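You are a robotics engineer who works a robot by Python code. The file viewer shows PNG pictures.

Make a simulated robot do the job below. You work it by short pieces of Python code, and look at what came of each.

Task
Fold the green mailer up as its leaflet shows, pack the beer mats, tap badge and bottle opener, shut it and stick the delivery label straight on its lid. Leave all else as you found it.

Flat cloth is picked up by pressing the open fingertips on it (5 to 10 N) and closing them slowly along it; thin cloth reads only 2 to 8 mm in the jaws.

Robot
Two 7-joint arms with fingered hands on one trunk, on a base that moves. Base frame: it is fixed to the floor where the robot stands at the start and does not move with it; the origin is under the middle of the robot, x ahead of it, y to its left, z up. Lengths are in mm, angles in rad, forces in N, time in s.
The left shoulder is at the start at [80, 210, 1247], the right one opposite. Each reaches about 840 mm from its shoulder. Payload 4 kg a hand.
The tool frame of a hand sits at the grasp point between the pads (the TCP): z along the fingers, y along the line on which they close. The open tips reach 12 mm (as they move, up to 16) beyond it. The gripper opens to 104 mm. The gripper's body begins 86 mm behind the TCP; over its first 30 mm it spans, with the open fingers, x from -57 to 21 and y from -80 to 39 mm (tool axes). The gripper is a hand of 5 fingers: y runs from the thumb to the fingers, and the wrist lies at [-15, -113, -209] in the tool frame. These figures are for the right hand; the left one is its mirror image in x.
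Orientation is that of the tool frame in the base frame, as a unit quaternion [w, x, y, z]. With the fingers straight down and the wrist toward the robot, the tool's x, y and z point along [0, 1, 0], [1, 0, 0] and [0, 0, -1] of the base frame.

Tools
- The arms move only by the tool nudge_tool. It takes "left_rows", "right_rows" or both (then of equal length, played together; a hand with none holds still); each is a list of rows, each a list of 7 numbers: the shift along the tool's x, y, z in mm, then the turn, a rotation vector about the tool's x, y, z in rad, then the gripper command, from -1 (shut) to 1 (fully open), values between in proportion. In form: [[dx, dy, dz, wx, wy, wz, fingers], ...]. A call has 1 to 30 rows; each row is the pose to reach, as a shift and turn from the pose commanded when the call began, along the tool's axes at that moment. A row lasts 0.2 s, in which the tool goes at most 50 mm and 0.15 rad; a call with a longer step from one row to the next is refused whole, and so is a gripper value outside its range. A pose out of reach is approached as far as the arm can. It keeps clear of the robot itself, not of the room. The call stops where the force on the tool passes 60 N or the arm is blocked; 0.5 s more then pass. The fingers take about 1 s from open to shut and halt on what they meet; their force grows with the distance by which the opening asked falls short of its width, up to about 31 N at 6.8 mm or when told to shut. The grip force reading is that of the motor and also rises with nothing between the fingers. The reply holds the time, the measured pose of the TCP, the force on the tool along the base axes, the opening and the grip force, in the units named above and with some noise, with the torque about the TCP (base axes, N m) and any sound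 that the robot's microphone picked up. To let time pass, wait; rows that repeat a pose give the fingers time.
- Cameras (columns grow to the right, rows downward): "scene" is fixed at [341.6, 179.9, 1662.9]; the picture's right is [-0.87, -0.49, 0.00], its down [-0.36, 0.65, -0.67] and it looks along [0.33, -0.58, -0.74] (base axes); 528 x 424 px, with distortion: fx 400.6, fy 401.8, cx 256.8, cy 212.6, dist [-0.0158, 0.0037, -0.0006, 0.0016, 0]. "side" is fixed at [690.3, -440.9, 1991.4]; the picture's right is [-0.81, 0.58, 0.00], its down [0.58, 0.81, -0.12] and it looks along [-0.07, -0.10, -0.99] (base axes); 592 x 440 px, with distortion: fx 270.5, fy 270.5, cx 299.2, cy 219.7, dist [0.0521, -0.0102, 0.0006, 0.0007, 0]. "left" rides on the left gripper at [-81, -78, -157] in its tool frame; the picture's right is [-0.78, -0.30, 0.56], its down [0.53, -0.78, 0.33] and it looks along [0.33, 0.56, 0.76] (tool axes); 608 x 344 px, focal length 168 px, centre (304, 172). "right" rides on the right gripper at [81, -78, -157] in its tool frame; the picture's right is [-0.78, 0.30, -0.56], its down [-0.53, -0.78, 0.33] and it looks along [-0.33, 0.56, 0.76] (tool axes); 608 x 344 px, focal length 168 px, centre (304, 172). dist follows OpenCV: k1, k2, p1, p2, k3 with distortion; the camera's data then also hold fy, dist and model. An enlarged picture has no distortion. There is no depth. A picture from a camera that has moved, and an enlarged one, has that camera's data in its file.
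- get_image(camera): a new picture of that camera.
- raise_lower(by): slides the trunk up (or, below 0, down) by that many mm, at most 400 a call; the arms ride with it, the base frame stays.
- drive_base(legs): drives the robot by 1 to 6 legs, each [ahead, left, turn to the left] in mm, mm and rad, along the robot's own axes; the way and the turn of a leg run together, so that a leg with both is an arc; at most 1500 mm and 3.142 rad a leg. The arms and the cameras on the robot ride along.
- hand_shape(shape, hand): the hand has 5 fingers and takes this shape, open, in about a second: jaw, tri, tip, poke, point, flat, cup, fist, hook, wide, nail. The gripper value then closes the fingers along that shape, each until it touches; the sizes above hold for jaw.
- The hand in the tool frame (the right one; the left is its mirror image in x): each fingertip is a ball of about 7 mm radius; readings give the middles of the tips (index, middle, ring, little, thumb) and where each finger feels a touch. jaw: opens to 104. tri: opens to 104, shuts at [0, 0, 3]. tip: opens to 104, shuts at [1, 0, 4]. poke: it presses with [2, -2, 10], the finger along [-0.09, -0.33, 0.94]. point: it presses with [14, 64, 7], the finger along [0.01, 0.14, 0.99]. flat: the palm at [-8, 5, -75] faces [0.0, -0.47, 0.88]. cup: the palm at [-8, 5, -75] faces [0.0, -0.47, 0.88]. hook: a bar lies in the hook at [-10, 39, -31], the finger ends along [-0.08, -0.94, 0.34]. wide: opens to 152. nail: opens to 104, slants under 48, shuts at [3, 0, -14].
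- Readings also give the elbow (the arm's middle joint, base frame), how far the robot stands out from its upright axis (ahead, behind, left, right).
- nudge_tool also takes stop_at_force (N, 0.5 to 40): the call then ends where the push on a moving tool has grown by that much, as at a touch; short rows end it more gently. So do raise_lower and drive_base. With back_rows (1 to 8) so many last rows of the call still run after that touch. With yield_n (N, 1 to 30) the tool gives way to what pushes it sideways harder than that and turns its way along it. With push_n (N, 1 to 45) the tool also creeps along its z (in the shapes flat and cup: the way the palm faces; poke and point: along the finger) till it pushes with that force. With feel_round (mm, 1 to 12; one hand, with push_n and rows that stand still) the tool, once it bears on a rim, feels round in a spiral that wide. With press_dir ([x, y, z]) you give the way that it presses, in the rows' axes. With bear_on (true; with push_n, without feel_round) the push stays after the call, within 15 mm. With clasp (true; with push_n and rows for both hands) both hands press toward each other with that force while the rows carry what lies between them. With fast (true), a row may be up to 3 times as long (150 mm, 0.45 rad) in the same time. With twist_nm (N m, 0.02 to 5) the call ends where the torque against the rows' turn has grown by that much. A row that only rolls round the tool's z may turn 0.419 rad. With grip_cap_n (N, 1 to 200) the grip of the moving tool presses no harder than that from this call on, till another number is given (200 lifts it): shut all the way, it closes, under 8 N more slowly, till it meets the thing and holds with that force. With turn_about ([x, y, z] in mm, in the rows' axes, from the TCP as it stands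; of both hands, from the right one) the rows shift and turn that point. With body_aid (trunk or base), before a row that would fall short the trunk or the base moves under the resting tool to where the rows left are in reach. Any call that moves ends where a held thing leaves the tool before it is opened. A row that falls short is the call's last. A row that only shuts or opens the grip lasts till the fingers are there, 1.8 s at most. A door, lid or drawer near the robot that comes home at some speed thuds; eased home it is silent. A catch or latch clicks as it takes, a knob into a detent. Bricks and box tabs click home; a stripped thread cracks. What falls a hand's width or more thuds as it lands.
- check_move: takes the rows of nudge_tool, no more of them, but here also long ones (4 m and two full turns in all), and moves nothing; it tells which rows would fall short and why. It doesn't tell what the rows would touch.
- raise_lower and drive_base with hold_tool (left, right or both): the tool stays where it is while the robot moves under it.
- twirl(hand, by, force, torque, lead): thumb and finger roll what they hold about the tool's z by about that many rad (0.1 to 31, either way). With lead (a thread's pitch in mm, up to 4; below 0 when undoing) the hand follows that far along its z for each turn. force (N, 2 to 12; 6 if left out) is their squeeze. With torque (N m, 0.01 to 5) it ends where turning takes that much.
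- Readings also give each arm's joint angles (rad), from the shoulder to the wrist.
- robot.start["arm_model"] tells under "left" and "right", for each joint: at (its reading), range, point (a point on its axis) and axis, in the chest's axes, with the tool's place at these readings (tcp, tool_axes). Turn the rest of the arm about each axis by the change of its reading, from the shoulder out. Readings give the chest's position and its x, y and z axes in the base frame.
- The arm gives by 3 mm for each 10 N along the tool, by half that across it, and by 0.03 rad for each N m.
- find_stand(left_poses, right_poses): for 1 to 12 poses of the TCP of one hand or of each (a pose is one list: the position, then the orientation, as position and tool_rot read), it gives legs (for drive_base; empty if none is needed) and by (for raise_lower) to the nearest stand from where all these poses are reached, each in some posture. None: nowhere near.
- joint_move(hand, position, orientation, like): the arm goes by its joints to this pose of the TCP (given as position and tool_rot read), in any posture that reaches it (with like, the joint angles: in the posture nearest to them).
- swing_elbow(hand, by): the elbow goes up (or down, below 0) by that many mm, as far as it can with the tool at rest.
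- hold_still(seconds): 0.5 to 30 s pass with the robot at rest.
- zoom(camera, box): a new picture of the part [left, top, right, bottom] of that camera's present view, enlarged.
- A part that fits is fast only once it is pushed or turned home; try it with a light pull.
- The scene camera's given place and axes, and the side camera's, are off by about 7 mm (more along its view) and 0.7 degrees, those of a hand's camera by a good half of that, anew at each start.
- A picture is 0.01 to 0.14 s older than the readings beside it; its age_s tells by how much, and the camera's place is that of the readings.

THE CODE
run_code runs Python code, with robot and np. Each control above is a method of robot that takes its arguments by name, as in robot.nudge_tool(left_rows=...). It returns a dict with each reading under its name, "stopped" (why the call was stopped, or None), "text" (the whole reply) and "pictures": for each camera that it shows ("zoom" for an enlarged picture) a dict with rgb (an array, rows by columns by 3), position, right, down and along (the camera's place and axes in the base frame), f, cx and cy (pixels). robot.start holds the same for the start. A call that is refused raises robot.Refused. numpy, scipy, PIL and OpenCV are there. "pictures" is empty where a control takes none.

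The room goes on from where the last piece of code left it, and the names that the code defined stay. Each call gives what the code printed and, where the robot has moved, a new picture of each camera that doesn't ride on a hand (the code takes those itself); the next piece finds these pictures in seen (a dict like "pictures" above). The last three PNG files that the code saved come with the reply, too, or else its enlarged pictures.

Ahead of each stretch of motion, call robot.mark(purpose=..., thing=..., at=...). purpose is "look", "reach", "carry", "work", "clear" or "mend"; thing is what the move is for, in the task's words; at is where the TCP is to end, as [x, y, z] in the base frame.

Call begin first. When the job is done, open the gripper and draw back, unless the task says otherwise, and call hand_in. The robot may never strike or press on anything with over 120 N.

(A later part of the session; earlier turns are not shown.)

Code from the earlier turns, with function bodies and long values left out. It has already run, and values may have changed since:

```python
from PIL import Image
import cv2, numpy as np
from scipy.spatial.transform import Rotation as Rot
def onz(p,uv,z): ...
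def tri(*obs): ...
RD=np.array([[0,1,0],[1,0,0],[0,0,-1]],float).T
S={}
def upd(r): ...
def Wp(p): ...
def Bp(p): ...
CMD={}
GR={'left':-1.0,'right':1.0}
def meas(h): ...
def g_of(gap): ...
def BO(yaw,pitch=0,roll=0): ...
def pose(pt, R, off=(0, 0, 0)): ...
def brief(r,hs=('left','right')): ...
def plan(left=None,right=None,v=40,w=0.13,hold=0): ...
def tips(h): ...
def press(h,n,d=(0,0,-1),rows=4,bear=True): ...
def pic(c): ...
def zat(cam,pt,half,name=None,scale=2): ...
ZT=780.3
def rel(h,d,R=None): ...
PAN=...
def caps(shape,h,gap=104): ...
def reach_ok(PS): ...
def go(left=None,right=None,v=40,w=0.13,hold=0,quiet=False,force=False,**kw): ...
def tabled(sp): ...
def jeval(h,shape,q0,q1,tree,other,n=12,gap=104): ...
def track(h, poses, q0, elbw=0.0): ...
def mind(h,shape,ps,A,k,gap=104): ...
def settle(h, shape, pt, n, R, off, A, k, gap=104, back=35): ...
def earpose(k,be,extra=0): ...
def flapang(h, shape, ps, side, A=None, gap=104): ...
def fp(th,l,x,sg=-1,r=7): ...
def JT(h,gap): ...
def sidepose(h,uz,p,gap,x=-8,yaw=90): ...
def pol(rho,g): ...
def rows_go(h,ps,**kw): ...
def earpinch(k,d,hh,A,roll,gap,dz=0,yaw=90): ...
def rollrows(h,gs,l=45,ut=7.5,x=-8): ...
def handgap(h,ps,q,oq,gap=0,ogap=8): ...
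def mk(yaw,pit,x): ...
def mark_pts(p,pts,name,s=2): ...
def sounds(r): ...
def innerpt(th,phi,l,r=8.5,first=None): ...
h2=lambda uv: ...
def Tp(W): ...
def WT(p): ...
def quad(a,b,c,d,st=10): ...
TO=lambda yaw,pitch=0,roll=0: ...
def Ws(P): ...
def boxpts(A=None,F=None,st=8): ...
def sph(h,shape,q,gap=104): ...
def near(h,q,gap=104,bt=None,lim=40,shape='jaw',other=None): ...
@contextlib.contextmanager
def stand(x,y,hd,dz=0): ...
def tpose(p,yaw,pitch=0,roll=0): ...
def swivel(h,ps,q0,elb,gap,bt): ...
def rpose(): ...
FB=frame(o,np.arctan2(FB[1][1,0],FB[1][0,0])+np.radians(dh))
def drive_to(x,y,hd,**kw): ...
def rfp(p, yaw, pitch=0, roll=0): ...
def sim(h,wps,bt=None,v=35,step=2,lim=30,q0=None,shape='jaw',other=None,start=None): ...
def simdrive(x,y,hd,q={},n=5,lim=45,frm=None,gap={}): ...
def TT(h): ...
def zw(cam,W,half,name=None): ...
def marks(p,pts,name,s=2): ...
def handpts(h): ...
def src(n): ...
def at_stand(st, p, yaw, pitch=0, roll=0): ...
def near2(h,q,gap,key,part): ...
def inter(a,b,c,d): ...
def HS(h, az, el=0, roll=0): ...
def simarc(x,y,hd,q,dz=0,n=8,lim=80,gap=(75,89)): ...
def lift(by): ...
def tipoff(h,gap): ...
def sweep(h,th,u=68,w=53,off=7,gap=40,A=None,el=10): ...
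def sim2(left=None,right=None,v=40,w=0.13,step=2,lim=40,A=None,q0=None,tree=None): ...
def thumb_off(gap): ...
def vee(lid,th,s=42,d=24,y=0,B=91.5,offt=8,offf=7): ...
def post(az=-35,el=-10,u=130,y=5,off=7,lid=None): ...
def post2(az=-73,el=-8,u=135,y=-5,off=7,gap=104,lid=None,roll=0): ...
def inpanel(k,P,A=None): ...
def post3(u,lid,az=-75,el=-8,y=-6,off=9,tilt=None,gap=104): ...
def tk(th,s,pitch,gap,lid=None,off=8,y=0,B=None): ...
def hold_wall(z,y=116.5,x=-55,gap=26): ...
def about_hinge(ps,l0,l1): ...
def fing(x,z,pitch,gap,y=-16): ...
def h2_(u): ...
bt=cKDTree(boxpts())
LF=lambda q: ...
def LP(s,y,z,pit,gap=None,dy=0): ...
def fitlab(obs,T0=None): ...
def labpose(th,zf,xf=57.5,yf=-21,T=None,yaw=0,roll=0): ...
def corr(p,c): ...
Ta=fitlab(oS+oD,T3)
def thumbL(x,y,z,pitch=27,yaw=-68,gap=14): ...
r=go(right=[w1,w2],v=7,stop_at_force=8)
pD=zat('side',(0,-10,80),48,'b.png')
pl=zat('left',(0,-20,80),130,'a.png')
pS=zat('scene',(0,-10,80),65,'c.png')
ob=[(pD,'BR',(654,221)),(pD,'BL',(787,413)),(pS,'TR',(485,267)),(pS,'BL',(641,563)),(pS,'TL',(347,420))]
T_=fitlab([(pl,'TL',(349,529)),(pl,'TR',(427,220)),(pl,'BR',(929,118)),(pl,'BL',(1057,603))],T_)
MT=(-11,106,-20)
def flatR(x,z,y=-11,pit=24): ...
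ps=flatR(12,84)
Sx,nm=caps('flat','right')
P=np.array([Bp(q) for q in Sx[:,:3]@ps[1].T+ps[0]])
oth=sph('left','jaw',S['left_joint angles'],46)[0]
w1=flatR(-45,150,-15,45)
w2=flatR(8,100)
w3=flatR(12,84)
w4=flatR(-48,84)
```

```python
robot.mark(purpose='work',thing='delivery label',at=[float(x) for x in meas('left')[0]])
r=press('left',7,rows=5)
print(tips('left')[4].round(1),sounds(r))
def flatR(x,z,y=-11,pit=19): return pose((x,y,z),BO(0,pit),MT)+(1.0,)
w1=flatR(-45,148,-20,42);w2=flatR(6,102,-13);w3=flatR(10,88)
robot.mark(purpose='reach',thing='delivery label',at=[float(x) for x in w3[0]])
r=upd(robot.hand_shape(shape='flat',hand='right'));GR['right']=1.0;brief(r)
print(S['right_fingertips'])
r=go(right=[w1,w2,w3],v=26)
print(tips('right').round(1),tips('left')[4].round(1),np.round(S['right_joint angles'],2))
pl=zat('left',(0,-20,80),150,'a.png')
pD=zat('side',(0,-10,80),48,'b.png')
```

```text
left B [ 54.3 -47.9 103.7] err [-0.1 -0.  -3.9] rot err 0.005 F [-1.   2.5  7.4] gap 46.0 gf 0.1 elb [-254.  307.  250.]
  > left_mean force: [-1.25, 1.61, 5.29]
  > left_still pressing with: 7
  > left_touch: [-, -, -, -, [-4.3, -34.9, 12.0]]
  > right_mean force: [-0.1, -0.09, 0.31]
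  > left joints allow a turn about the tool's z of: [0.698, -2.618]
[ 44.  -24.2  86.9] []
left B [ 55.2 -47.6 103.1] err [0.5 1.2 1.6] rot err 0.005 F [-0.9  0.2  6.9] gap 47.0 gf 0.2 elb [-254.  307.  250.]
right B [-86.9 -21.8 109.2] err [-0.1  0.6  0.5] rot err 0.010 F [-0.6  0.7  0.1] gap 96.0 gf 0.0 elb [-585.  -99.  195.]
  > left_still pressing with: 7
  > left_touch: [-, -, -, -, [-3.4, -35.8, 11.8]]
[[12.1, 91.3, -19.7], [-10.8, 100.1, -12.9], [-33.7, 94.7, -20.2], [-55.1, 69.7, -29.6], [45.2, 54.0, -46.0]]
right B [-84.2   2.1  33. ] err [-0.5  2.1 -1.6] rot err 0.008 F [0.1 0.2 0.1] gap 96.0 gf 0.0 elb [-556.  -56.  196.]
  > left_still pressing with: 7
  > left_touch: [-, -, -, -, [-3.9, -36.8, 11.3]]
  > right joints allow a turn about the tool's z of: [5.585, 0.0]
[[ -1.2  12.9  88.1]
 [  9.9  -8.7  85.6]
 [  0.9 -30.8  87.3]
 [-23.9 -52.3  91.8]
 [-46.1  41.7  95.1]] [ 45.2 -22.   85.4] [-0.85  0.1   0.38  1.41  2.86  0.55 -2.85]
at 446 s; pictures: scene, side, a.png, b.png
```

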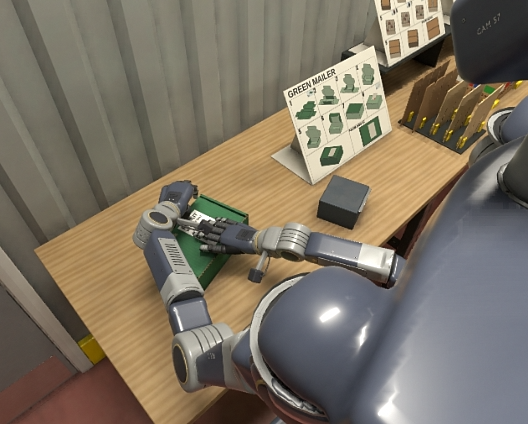

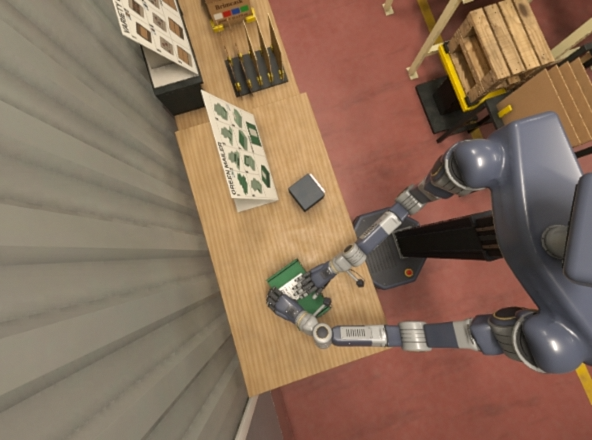

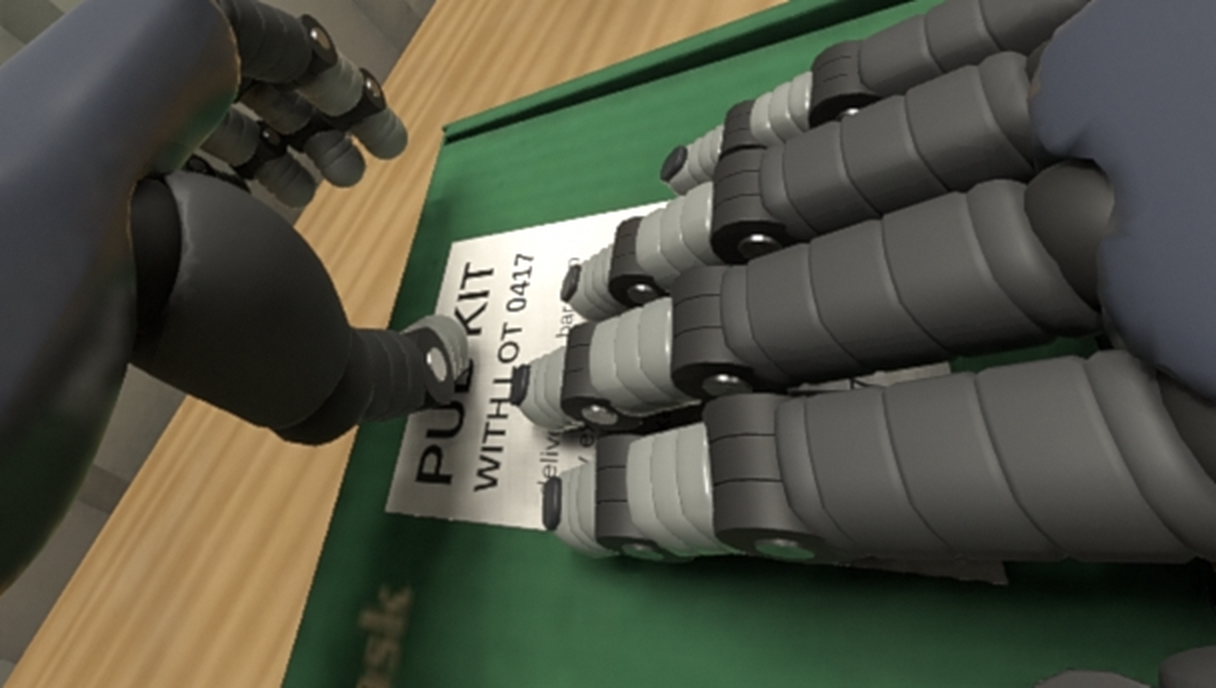

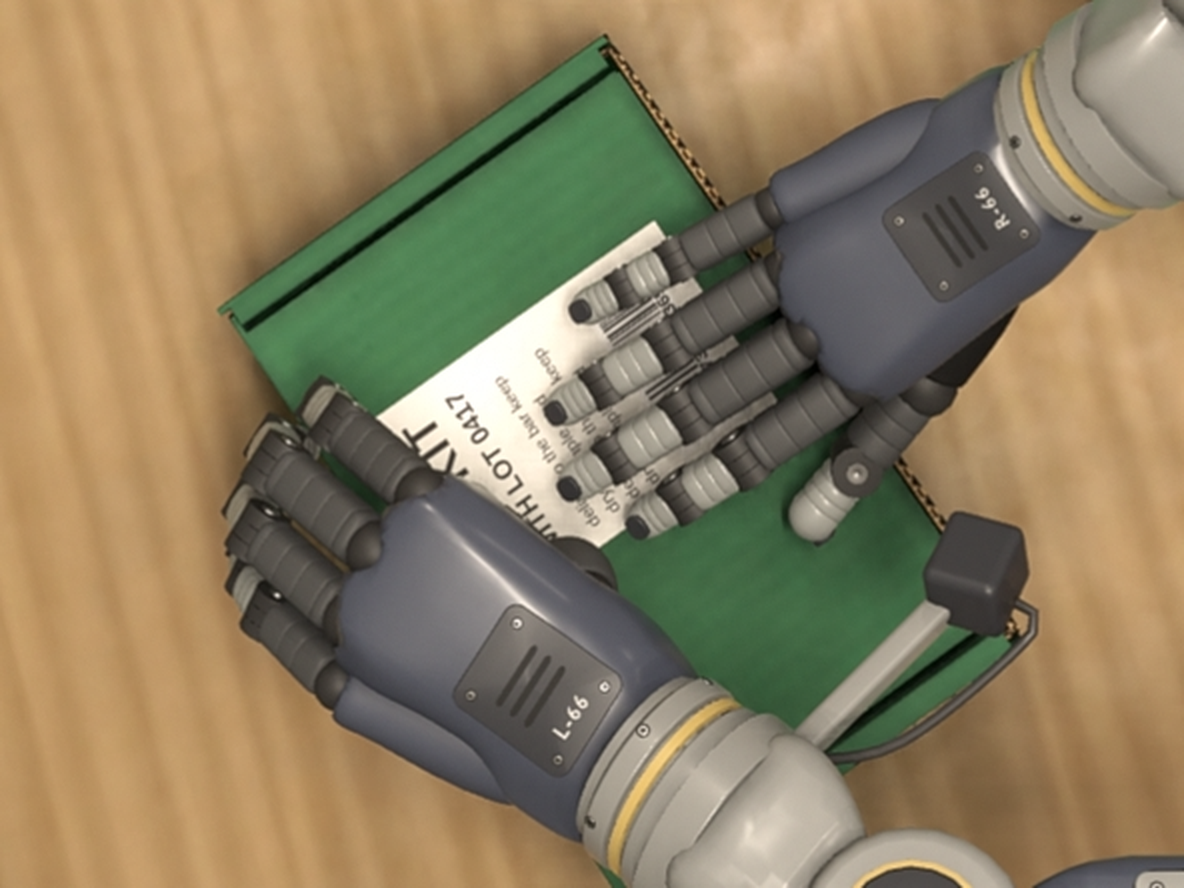

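```python
pd=lambda h:[float(x) for x in CMD[h][1].T@FB[1]@np.array([0,0,-1.])]
e=rel('right',(-46,-5,0))
print(reach_ok(plan(None,[rel('right',(-46,-5,-6))],8,0.13))[1][:120])
robot.mark(purpose='work',thing='delivery label',at=[float(x) for x in e[0]+[0,0,-6]])
R=CMD['right'][1]
ds=[(0,-2,0),(0,-4,0),(0,-5,0),(0,-5,0),(0,-5,0)]+[(-46*i/7,-5,0) for i in range(1,8)]+[(-46,-5,0)]
rows=[[*map(float,R.T@FB[1]@np.array(d,float)),0,0,0,1.0] for d in ds]
r=upd(robot.nudge_tool(right_rows=rows,push_n=7,press_dir=pd('right'),bear_on=True))
p,Rm=meas('right');CMD['right']=(p,R)
brief(r);print(tips('right').round(1),tips('left')[4].round(1),sounds(r))
pl=zat('left',(0,-20,80),150,'a.png')
pD=zat('side',(0,-10,80),48,'b.png')
```

```text
every row is in reach
right fingertips at the last pose, as now bent (base frame): [[746.0, -304.0, 863.0], [757.0, -326
left B [ 55.  -47.8 103.6] err [0.3 1.  2.1] rot err 0.005 F [ 0.2 -0.8  7. ] gap 47.7 gf 0.0 elb [-256.  304.  253.]
right B [-128.3   -3.9   23.1] err [0. 0. 0.] rot err 0.023 F [1.8 0.5 6.9] gap 96.0 gf 0.0 elb [-604.  -81.  196.]
  > left_still pressing with: 7
  > left_touch: [-, -, -, -, [-4.3, -35.6, 11.4]]
  > right_still pressing with: 7
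  > right_touch: [[12.2, 93.9, -19.8], [-9.7, 105.9, -16.3], [-33.5, 95.8, -18.9], -, -]
  > right joints allow a turn about the tool's z of: [5.411, 0.0]
[[-47.2   8.3  79.4]
 [-34.5 -13.7  79.1]
 [-44.3 -36.4  79.5]
 [-69.1 -58.   83.3]
 [-91.9  35.9  86.1]] [ 45.  -21.9  85.6] []
at 449 s; pictures: scene, side, a.png, b.png
```

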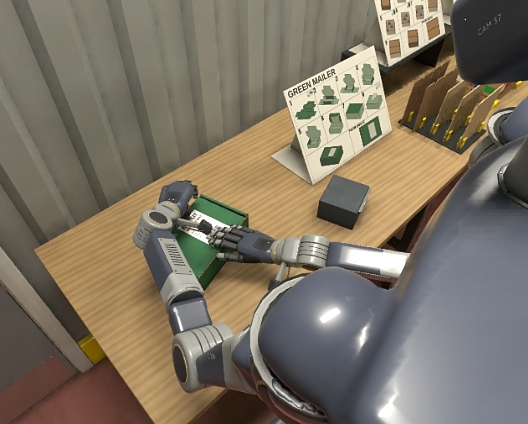

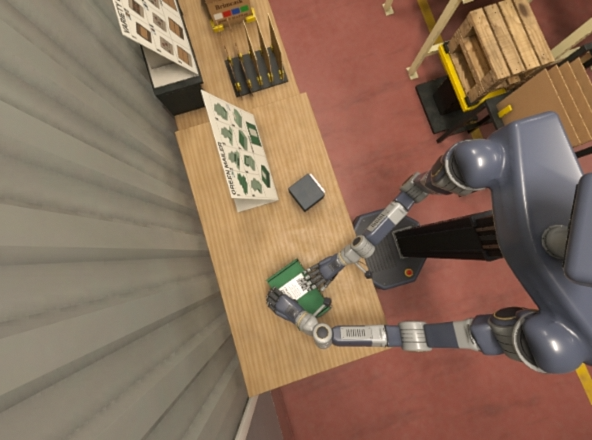

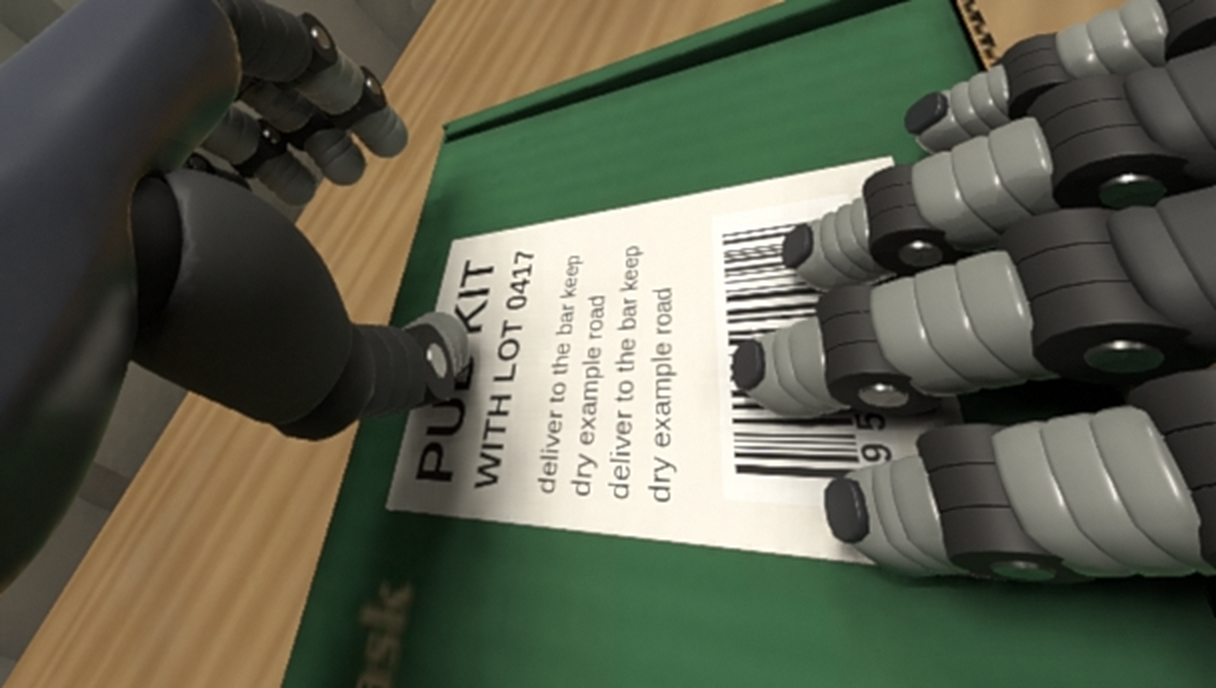

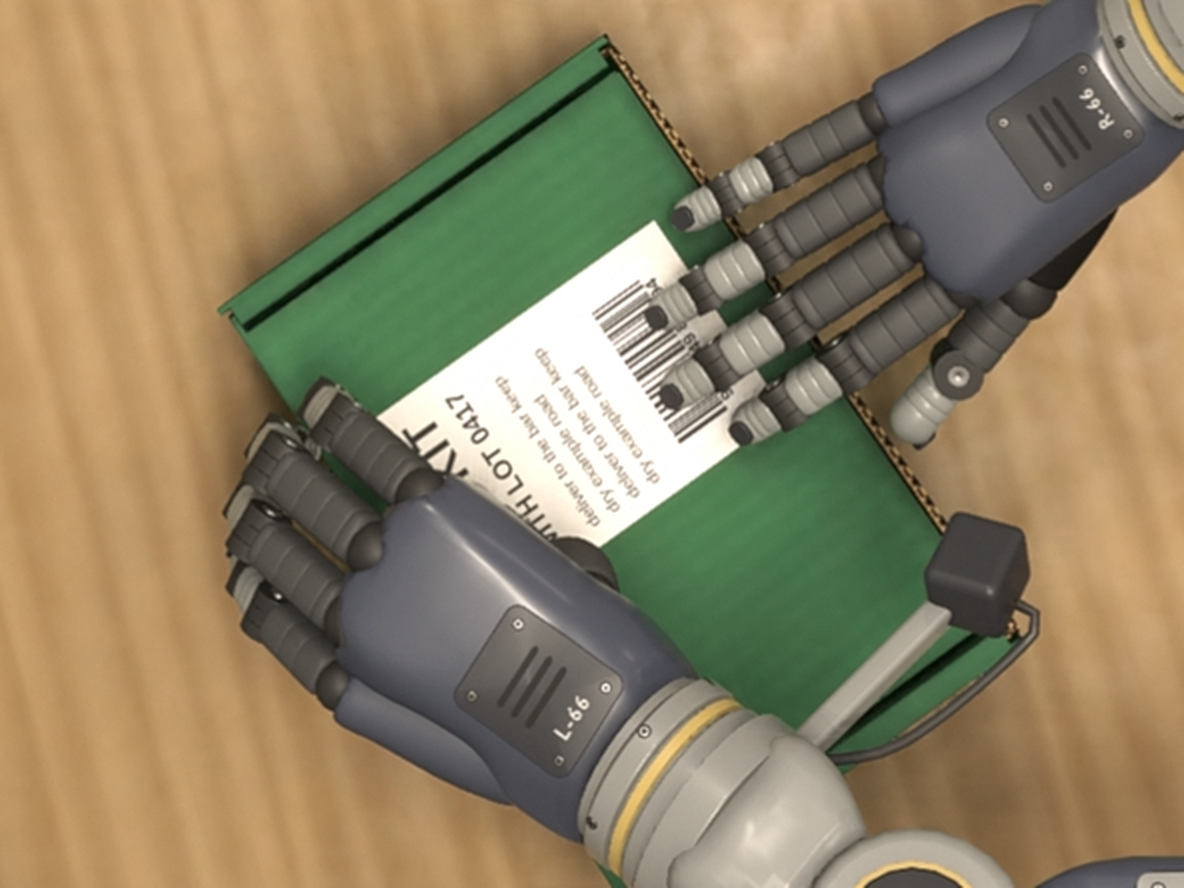

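```python
R=CMD['left'][1]
pts=np.array([(0,0),(0,-27),(-36,-27),(-17,2),(-1,27)],float);Ls=np.r_[0,np.cumsum(np.linalg.norm(np.diff(pts,axis=0),axis=1))]
ds=[(np.interp(s,Ls,pts[:,0]),np.interp(s,Ls,pts[:,1]),0) for s in np.linspace(0,Ls[-1],15)[1:]];ds.append(ds[-1])
P0=meas('left')[0]
oth=sph('right','flat',S['right_joint angles'],96)[0]
sim('left',[(P0+FB[1]@np.r_[q,0],R) for q in pts[1:]],None,v=20,step=1,lim=60,other=oth)
robot.mark(purpose='work',thing='delivery label',at=[float(x) for x in P0+FB[1]@np.array(ds[-1])])
rows=[[*map(float,R.T@FB[1]@np.array(d,float)),0,0,0,float(GR['left'])] for d in ds]
r=upd(robot.nudge_tool(left_rows=rows,push_n=6,press_dir=pd('left')))
p,Rm=meas('left');CMD['left']=(p,R)
brief(r);print(tips('right').round(1),tips('left')[4].round(1),sounds(r))
pl=zat('left',(0,-20,80),150,'a.png')
pD=zat('side',(0,-10,80),48,'b.png')
```

```text
[ 393. -384.  103.] e0 m0.74 elb [  -2. -126.  257.] 
  [ 386. -395.  104.] e0 m0.78 elb [  -6. -128.  254.] other:59(th0)
  [ 369. -400.  104.] e0 m0.88 elb [ -21. -125.  244.] other:46(th1)
  [ 364. -393.  104.] e0 m0.91 elb [ -27. -121.  240.] other:41(th1)
  [ 369. -375.  104.] e0 m0.90 elb [ -27. -116.  241.] other:46(th1)
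  [ 374. -358.  104.] e0 m0.89 elb [ -25. -112.  242.] other:55(th2)
  [ 379. -340.  104.] e0 m0.87 elb [ -24. -107.  244.] 
left B [ 51.8 -20.8 103. ] err [0. 0. 0.] rot err 0.004 F [-0.9 -2.1  8. ] gap 48.9 gf 0.1 elb [-264.  317.  245.]
right B [-128.    -3.    23.4] err [0.3 0.9 0.3] rot err 0.025 F [0.8 0.4 6.3] gap 96.0 gf 0.0 elb [-601.  -83.  196.]
  > left_touch: [-, -, -, -, [-3.1, -35.4, 11.8]]
  > right_still pressing with: 7
  > right_touch: [[12.0, 94.2, -19.2], [-10.9, 105.3, -15.1], [-33.4, 95.9, -17.3], -, -]
  > left joints allow a turn about the tool's z of: [0.873, -2.793]
[[-47.    9.2  79.8]
 [-35.3 -13.4  79.4]
 [-44.9 -35.4  80.1]
 [-68.9 -57.1  83.8]
 [-91.7  36.8  86.4]] [42.   5.  85.3] []
at 453 s; pictures: scene, side, a.png, b.png
```

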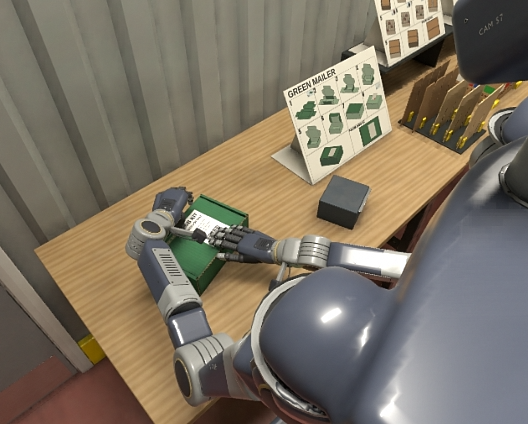

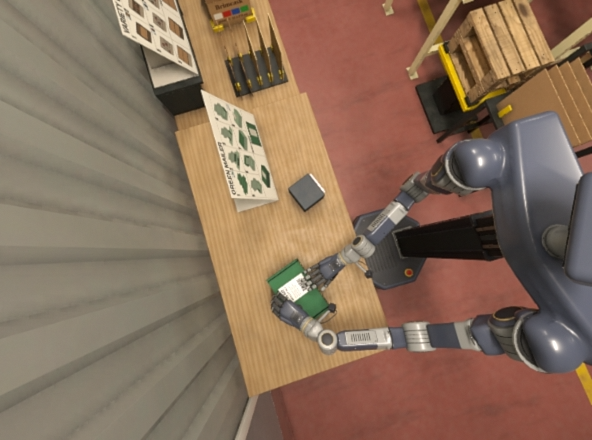

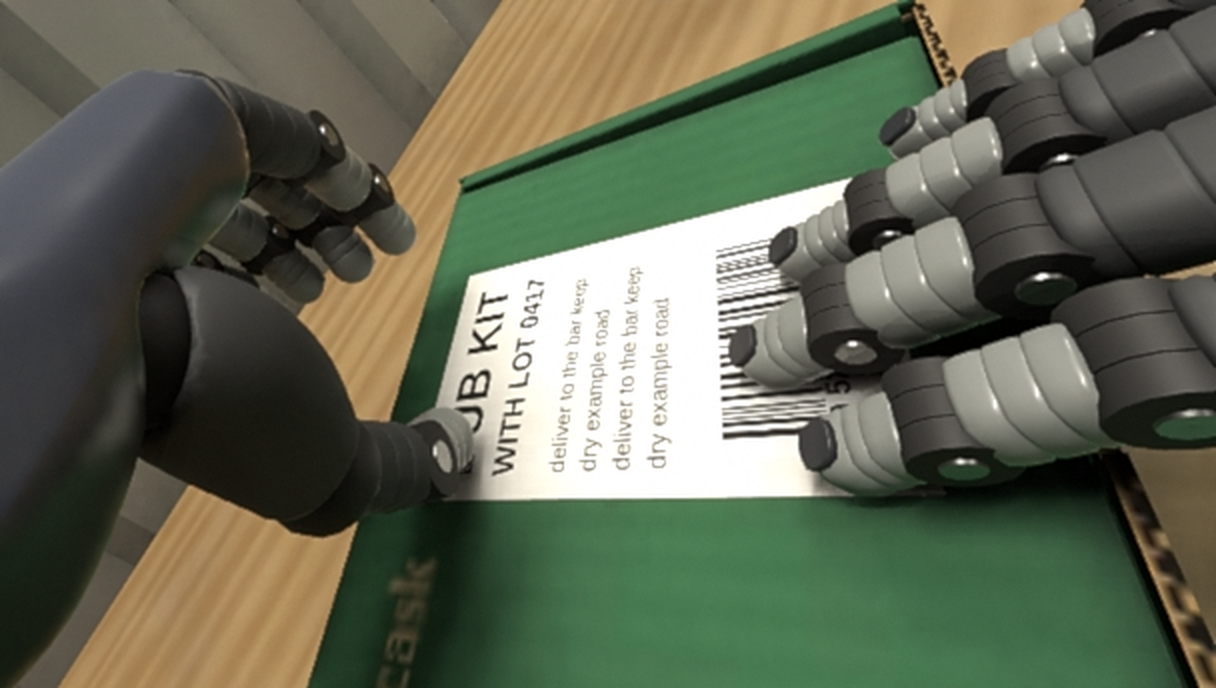

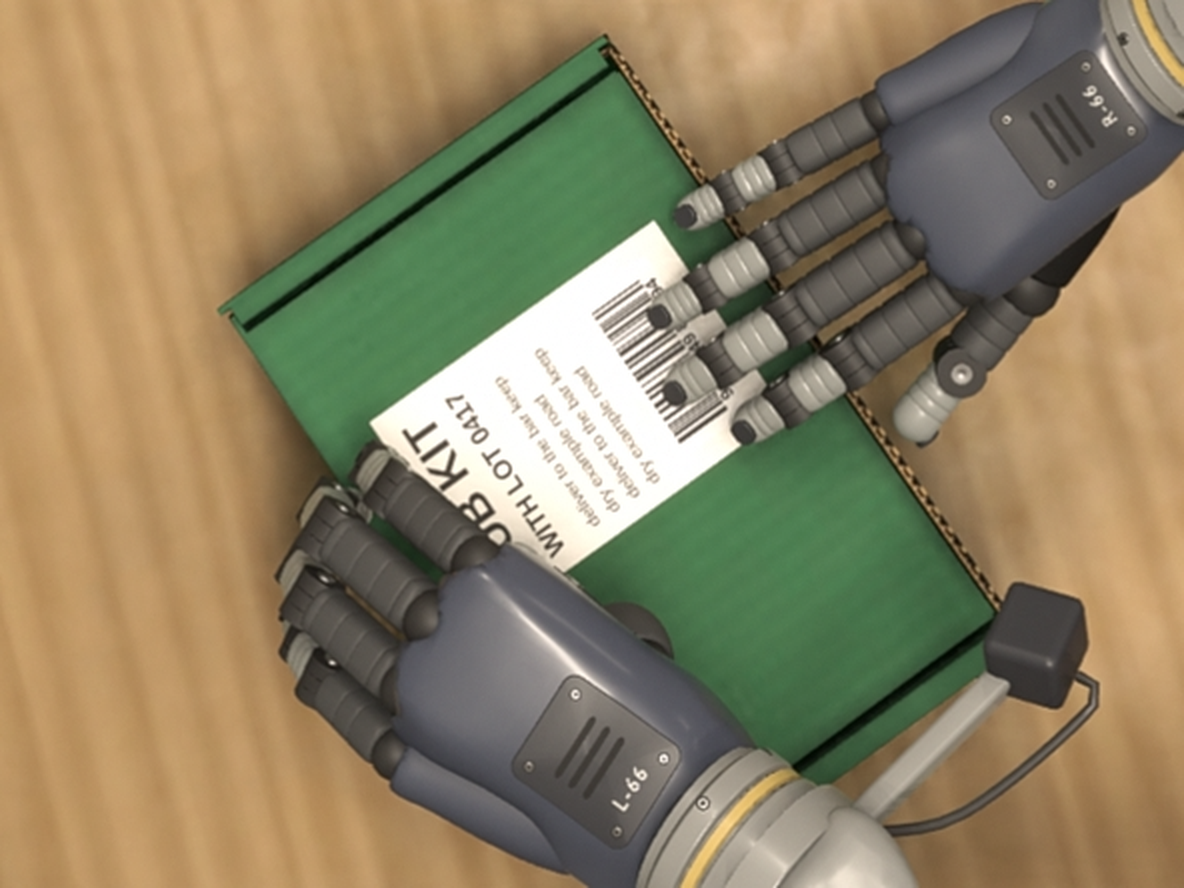

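```python
R=CMD['right'][1]
ds=[(-1,-6,0),(-1,-12,0),(-2,-17,0),(-2,-17,0)]
robot.mark(purpose='work',thing='delivery label',at=[float(x) for x in meas('right')[0]+FB[1]@np.array(ds[-1])])
r=upd(robot.nudge_tool(right_rows=[[*map(float,R.T@FB[1]@np.array(d,float)),0,0,0,1.0] for d in ds],push_n=7,press_dir=pd('right')))
p,Rm=meas('right');CMD['right']=(p,R)
brief(r,('right',));print(tips('right').round(1))
Lw=[rel('left',(0,0,35)),(Wp((-10,110,175)),CMD['left'][1],0.6),(Wp((-60,215,190)),BO(-62,27),1.0)]
Rw=[rel('right',(0,0,35)),rel('right',(-25,-70,90)),(Wp((-175,-150,135)),BO(-10,24),1.0)]
oth=sph('left','jaw',S['left_joint angles'],46)[0]
sim('left',Lw,bt,v=35,step=2,lim=60);sim('right',Rw,bt,v=35,step=2,lim=60,shape='flat')
print(reach_ok(plan(Lw,Rw,35,0.13))[1][:60])
```

```text
right B [-130.6  -18.5   23.9] err [0. 0. 0.] rot err 0.030 F [-0.3  2.8  5.6] gap 96.0 gf 0.0 elb [-606.  -85.  200.]
  > left_touch: [-, -, -, -, [-2.6, -36.4, 12.4]]
  > right_touch: [[10.7, 93.8, -17.9], [-9.3, 104.3, -15.3], -, -, -]
  > right joints allow a turn about the tool's z of: [5.585, 0.0]
[[-49.1  -6.   80.2]
 [-38.  -25.7  79.1]
 [-47.5 -50.3  80.7]
 [-71.1 -71.6  84.7]
 [-94.8  22.1  86.7]]
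  [ 377. -341.  137.] e0 m0.96 elb [ -24. -103.  246.] box:36(th2)
  [ 335. -294.  154.] e0 m1.05 elb [-67. -89. 225.] box:51(th2)
  [ 291. -246.  171.] e0 m0.87 elb [-105.  -87.  211.] 
  [ 247. -197.  181.] e0 m0.71 elb [-143.  -98.  201.] 
  [ 202. -147.  190.] e0 m0.54 elb [-170. -115.  196.] 
  [ 202. -391.   56.] e1 m0.01 elb [-203. -637.  204.] box:27(mid2)
  [ 199. -442.   96.] e12 m0.01 elb [-178. -726.  244.] 
  [ 197. -499.  125.] e6 m0.01 elb [-160. -791.  304.] 
  [ 197. -530.  135.] e0 m0.01 elb [-180. -798.  309.] 
right hand would fall short: row 3, 4, 5, 6, 7 (row 3: joint
at 454 s; pictures: scene, side
```

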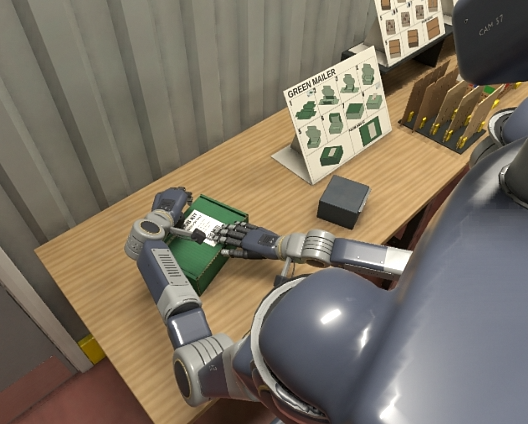

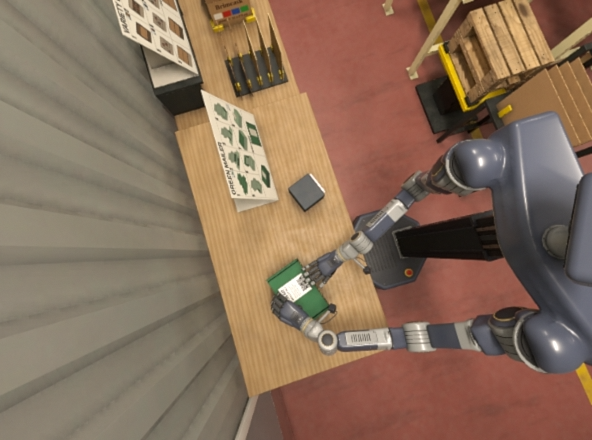

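```python
print(np.round(S['right_joint angles'],2))
good=[]
for yaw,pit,roll in((0,19,0),(0,10,0),(10,15,0),(15,19,0),(0,30,0),(0,19,12),(0,19,-12),(15,10,0),(10,30,0)):
  for end in((-190,-110,120),(-210,-40,120),(-150,-60,150)):
    Rw=[rel('right',(0,0,30)),(Wp(end),BO(yaw,pit,roll),1.0)]
    ok,t=reach_ok(plan(None,Rw,35,0.13))
    if ok: good.append((yaw,pit,roll,end))
print(good)
```

```text
[-0.87 -0.08  0.37  1.52  2.86  0.47 -2.79]
[(0, 19, 0, (-210, -40, 120)), (0, 30, 0, (-190, -110, 120)), (0, 30, 0, (-210, -40, 120)), (0, 30, 0, (-150, -60, 150)), (0, 19, 12, (-210, -40, 120)), (0, 19, -12, (-190, -110, 120)), (0, 19, -12, (-210, -40, 120)), (0, 19, -12, (-150, -60, 150)), (10, 30, 0, (-190, -110, 120)), (10, 30, 0, (-210, -40, 120)), (10, 30, 0, (-150, -60, 150))]
at 454 s; pictures: scene, side
```

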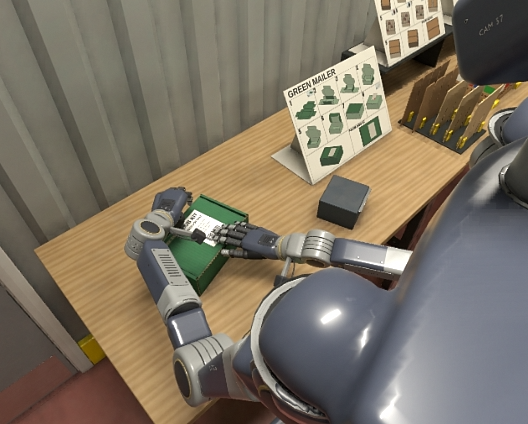

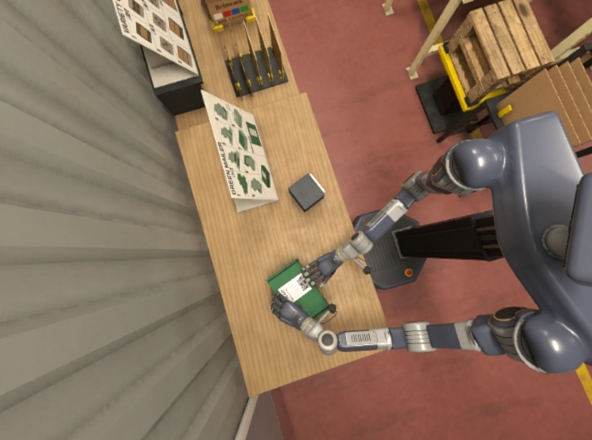

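```python
Rw=[rel('right',(0,0,30)),(Wp((-190,-110,130)),BO(0,32),1.0)]
sim('right',Rw,bt,v=35,step=2,lim=70,shape='flat')
robot.mark(purpose='clear',thing='green mailer',at=[float(x) for x in Rw[-1][0]])
r=go(left=Lw,right=Rw,v=32)
print(sounds(r))
pS=zat('scene',(0,0,60),75,'a.png')
pD=zat('side',(0,0,60),52,'b.png')
pl=zat('left',(0,0,70),100,'c.png')
```

```text
[ 201. -393.   55.] e1 m0.01 elb [-205. -638.  204.] box:27(mid2)
  [ 186. -445.   93.] e0 m0.10 elb [-213. -720.  239.] 
  [ 171. -496.  130.] e0 m0.28 elb [-245. -770.  281.] 
left B [-60.2 215.8 184.6] err [-0.2  0.8 -5.4] rot err 0.003 F [ 0.9 -0.3 -0.7] gap 98.7 gf 0.1 elb [-411.  349.  194.]
right B [-191.9 -111.8  126. ] err [-1.9 -1.8 -4. ] rot err 0.011 F [-1.2  0.3  0.8] gap 0.0 gf 0.1 elb [-672. -247.  275.]
  > left joints allow a turn about the tool's z of: [2.967, -2.269]
  > right joints allow a turn about the tool's z of: [5.76, -0.698]
[]
at 457 s; pictures: scene, side, a.png, b.png, c.png
```

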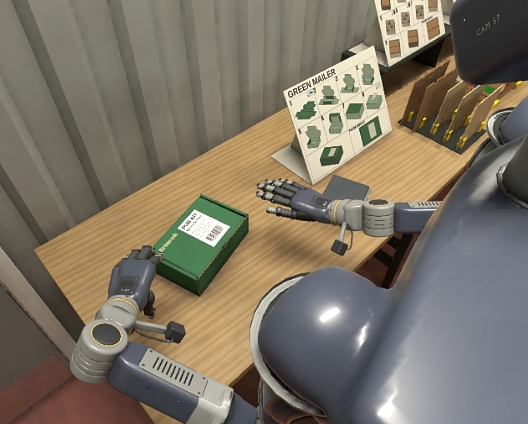

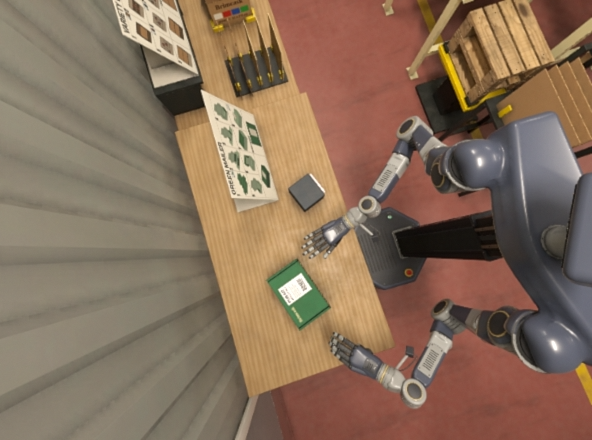

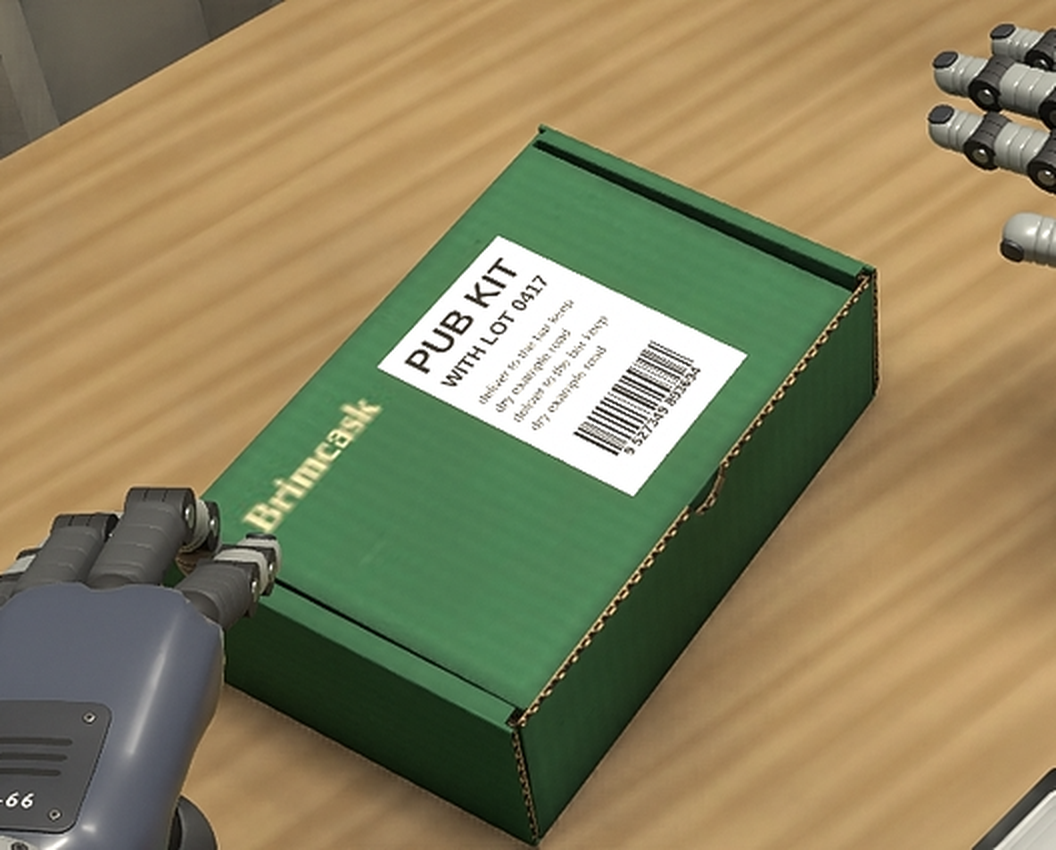

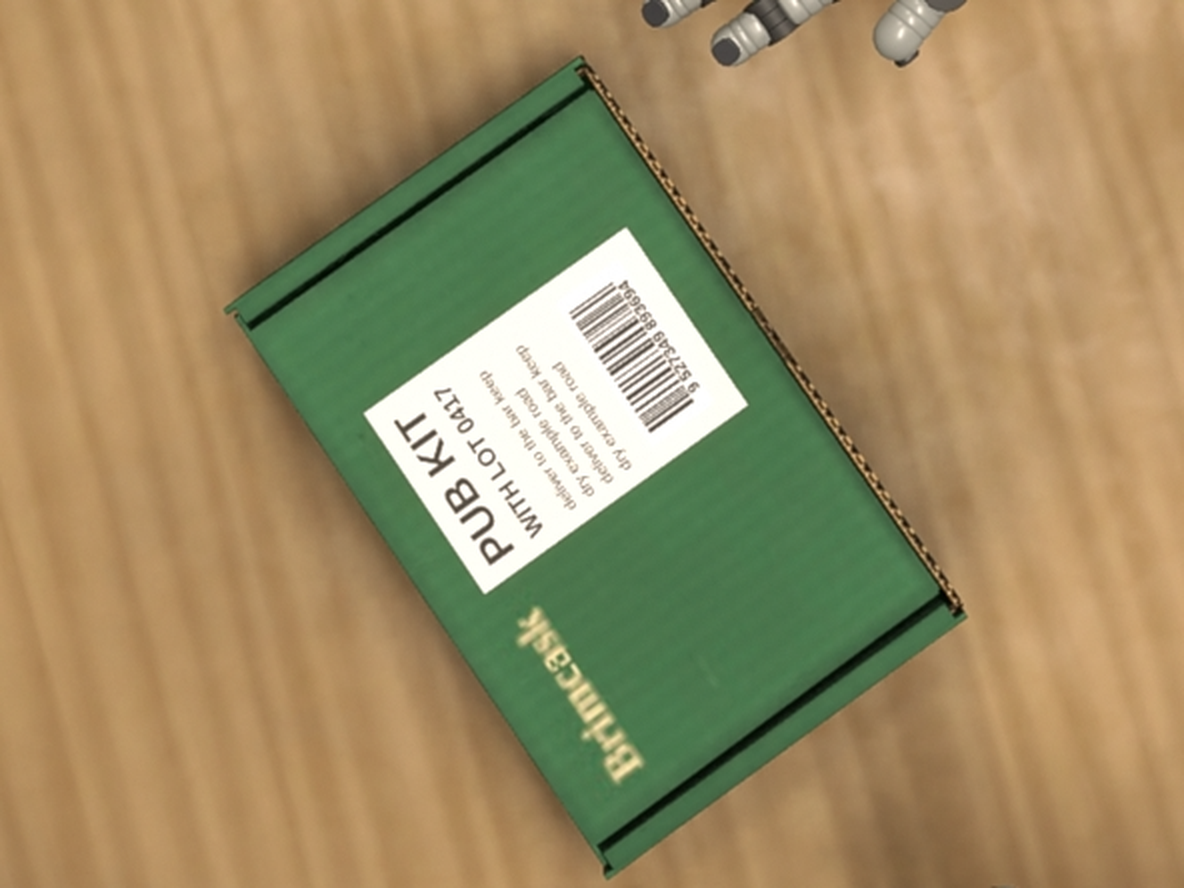

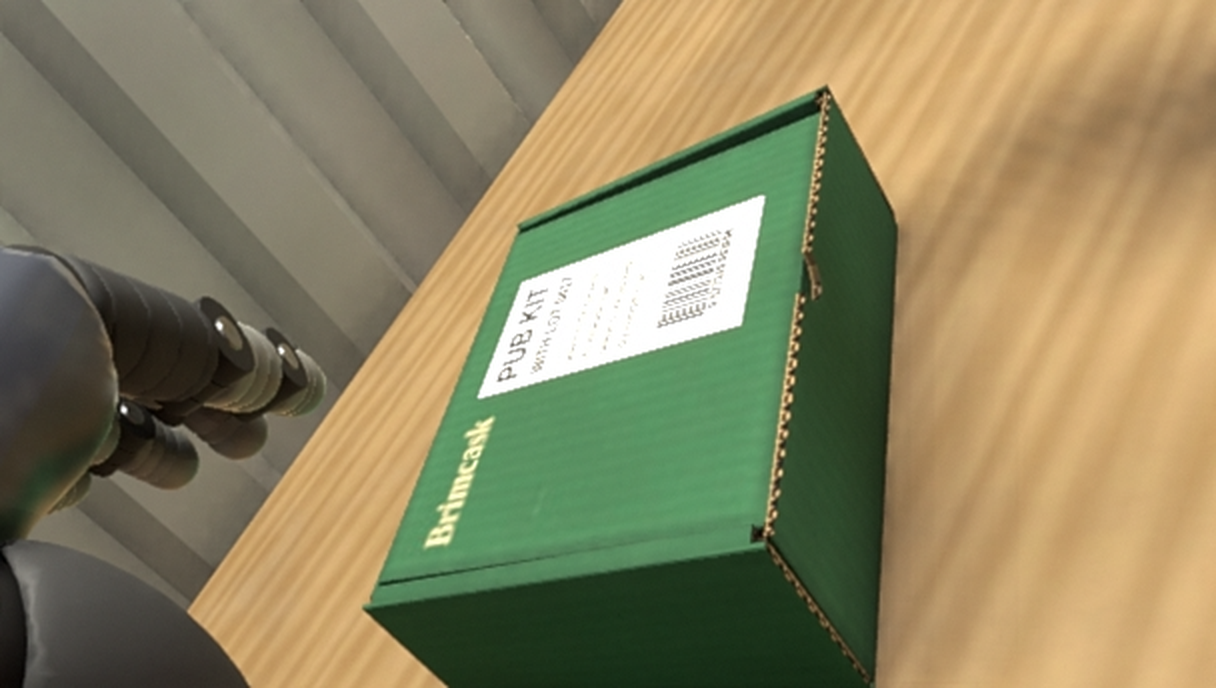

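```python
K=dict(TL=((377,367),(485,594)),TR=((498,235),(363,414)),BR=((748,354),(627,227)),BL=((634,496),(748,405)))
Q={k:Bp(tri((pS,h2_(a)),(pD,h2_(b)))[0]) for k,(a,b) in K.items()};print({k:v.round(1).tolist() for k,v in Q.items()})
ang=lambda a,b: np.degrees(np.arctan2(b[1]-a[1],b[0]-a[0]))
wb,wf,wl=[Bp(onz(pD,h2_(x),ZT+77)) for x in((223,309),(581,55),(967,617))]
print('label long edges',ang(Q['BL'],Q['TL']).round(2),ang(Q['BR'],Q['TR']).round(2),'box side',ang(wf,wb).round(2),'box front',ang(wf,wl).round(2),'centre',np.mean(list(Q.values()),0).round(1))
print('L',near('left',S['left_joint angles'],100,bt,150),'| R',near('right',S['right_joint angles'],96,bt,150,'flat'))
for c,n in(('side','a.png'),('scene','b.png')):
    a=robot.start['pictures'][c]['rgb'];b=pic(c)['rgb']
    im=Image.fromarray(np.hstack([a,b]));im.resize((int(im.width*1.4),int(im.height*1.4)),Image.LANCZOS).save(n)
pr=zat('right',(0,0,50),110,'c.png')
```

```text
{'TL': [57.2, 15.8, 78.5], 'TR': [57.6, -60.5, 78.4], 'BR': [-57.2, -60.5, 75.7], 'BL': [-57.1, 15.8, 75.3]}
label long edges 0.05 -0.04 box side 0.36 box front 90.03 centre [  0.1 -22.4  77. ]
L box:134(idx2) table:150(th2) | R box:121(mid2)
at 457 s; pictures: a.png, b.png, c.png
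```

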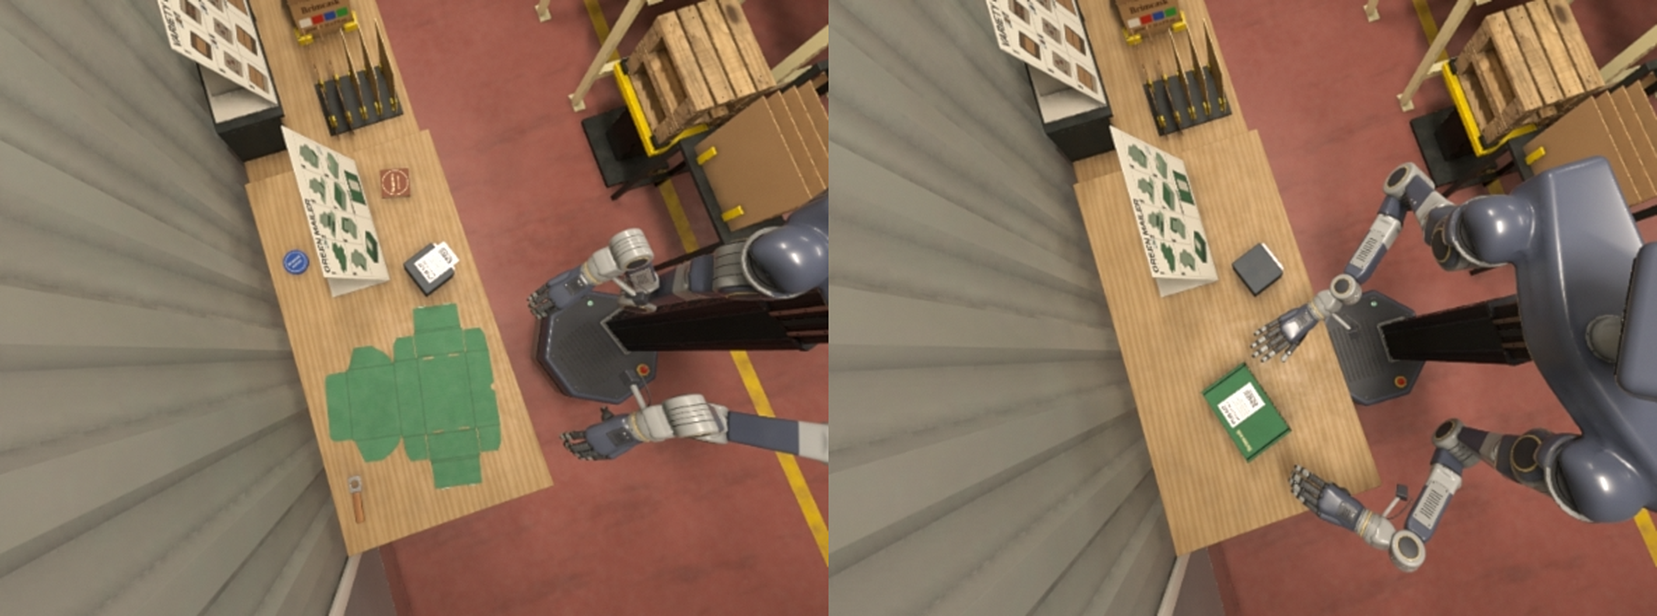

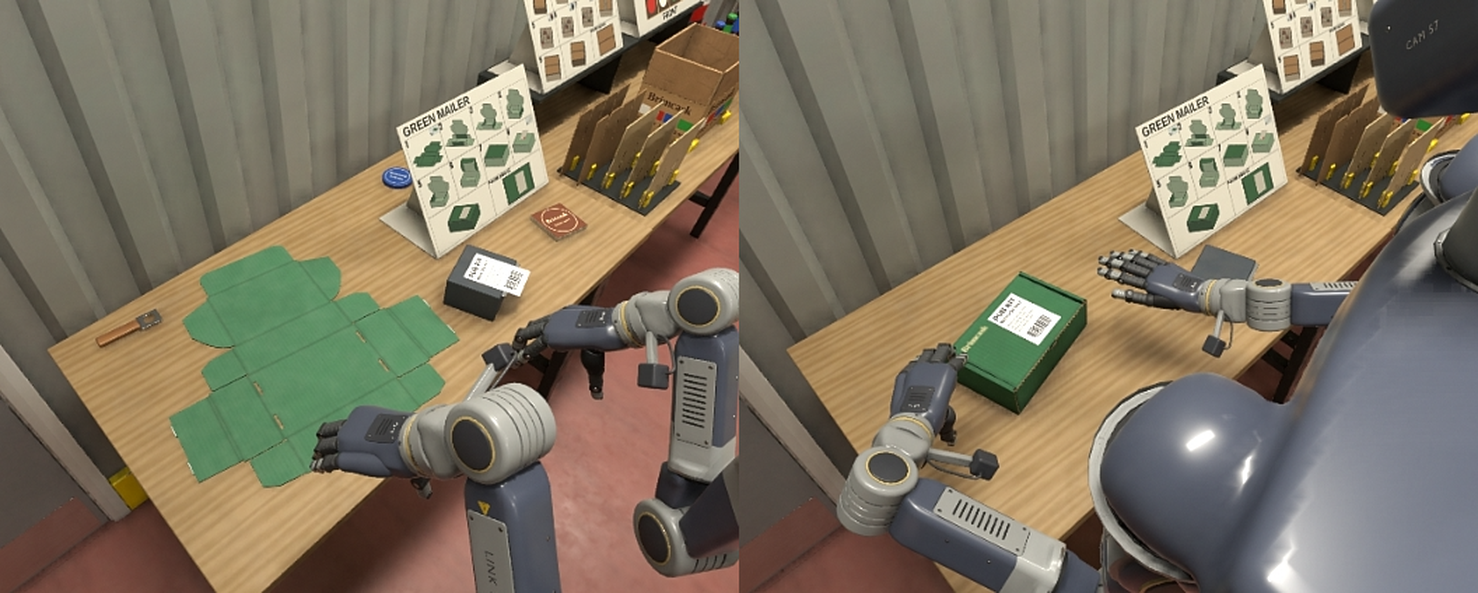

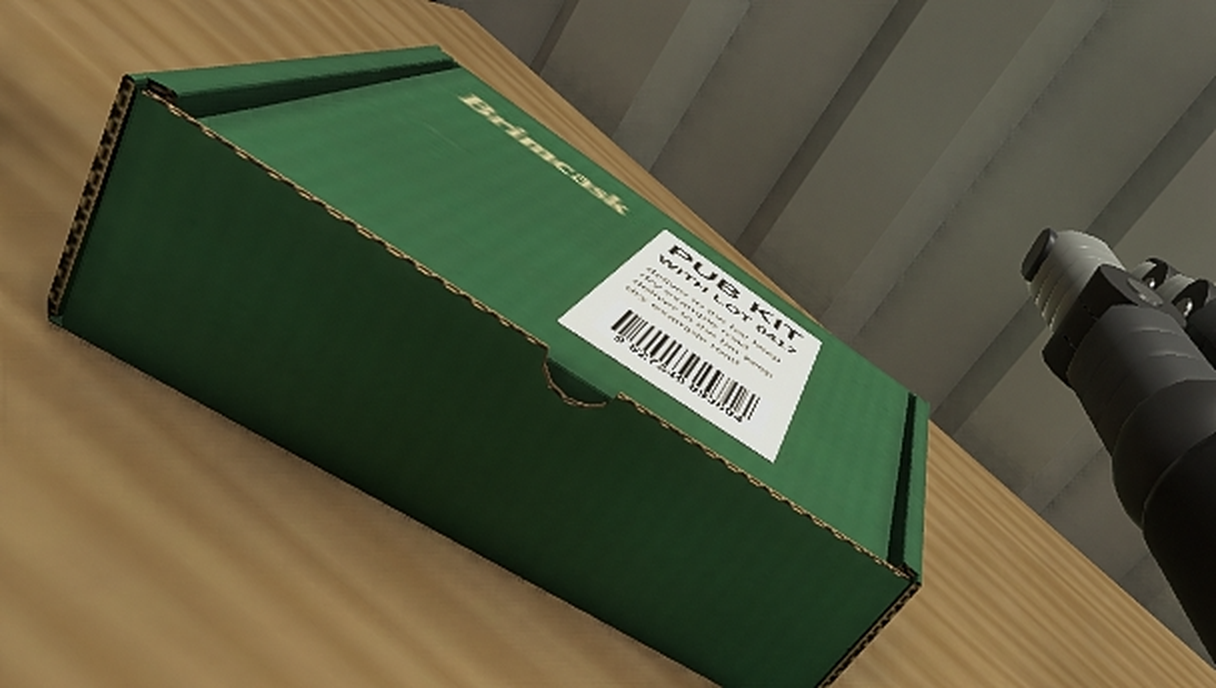

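Request:
hand_in()

```text
Handed in.
```

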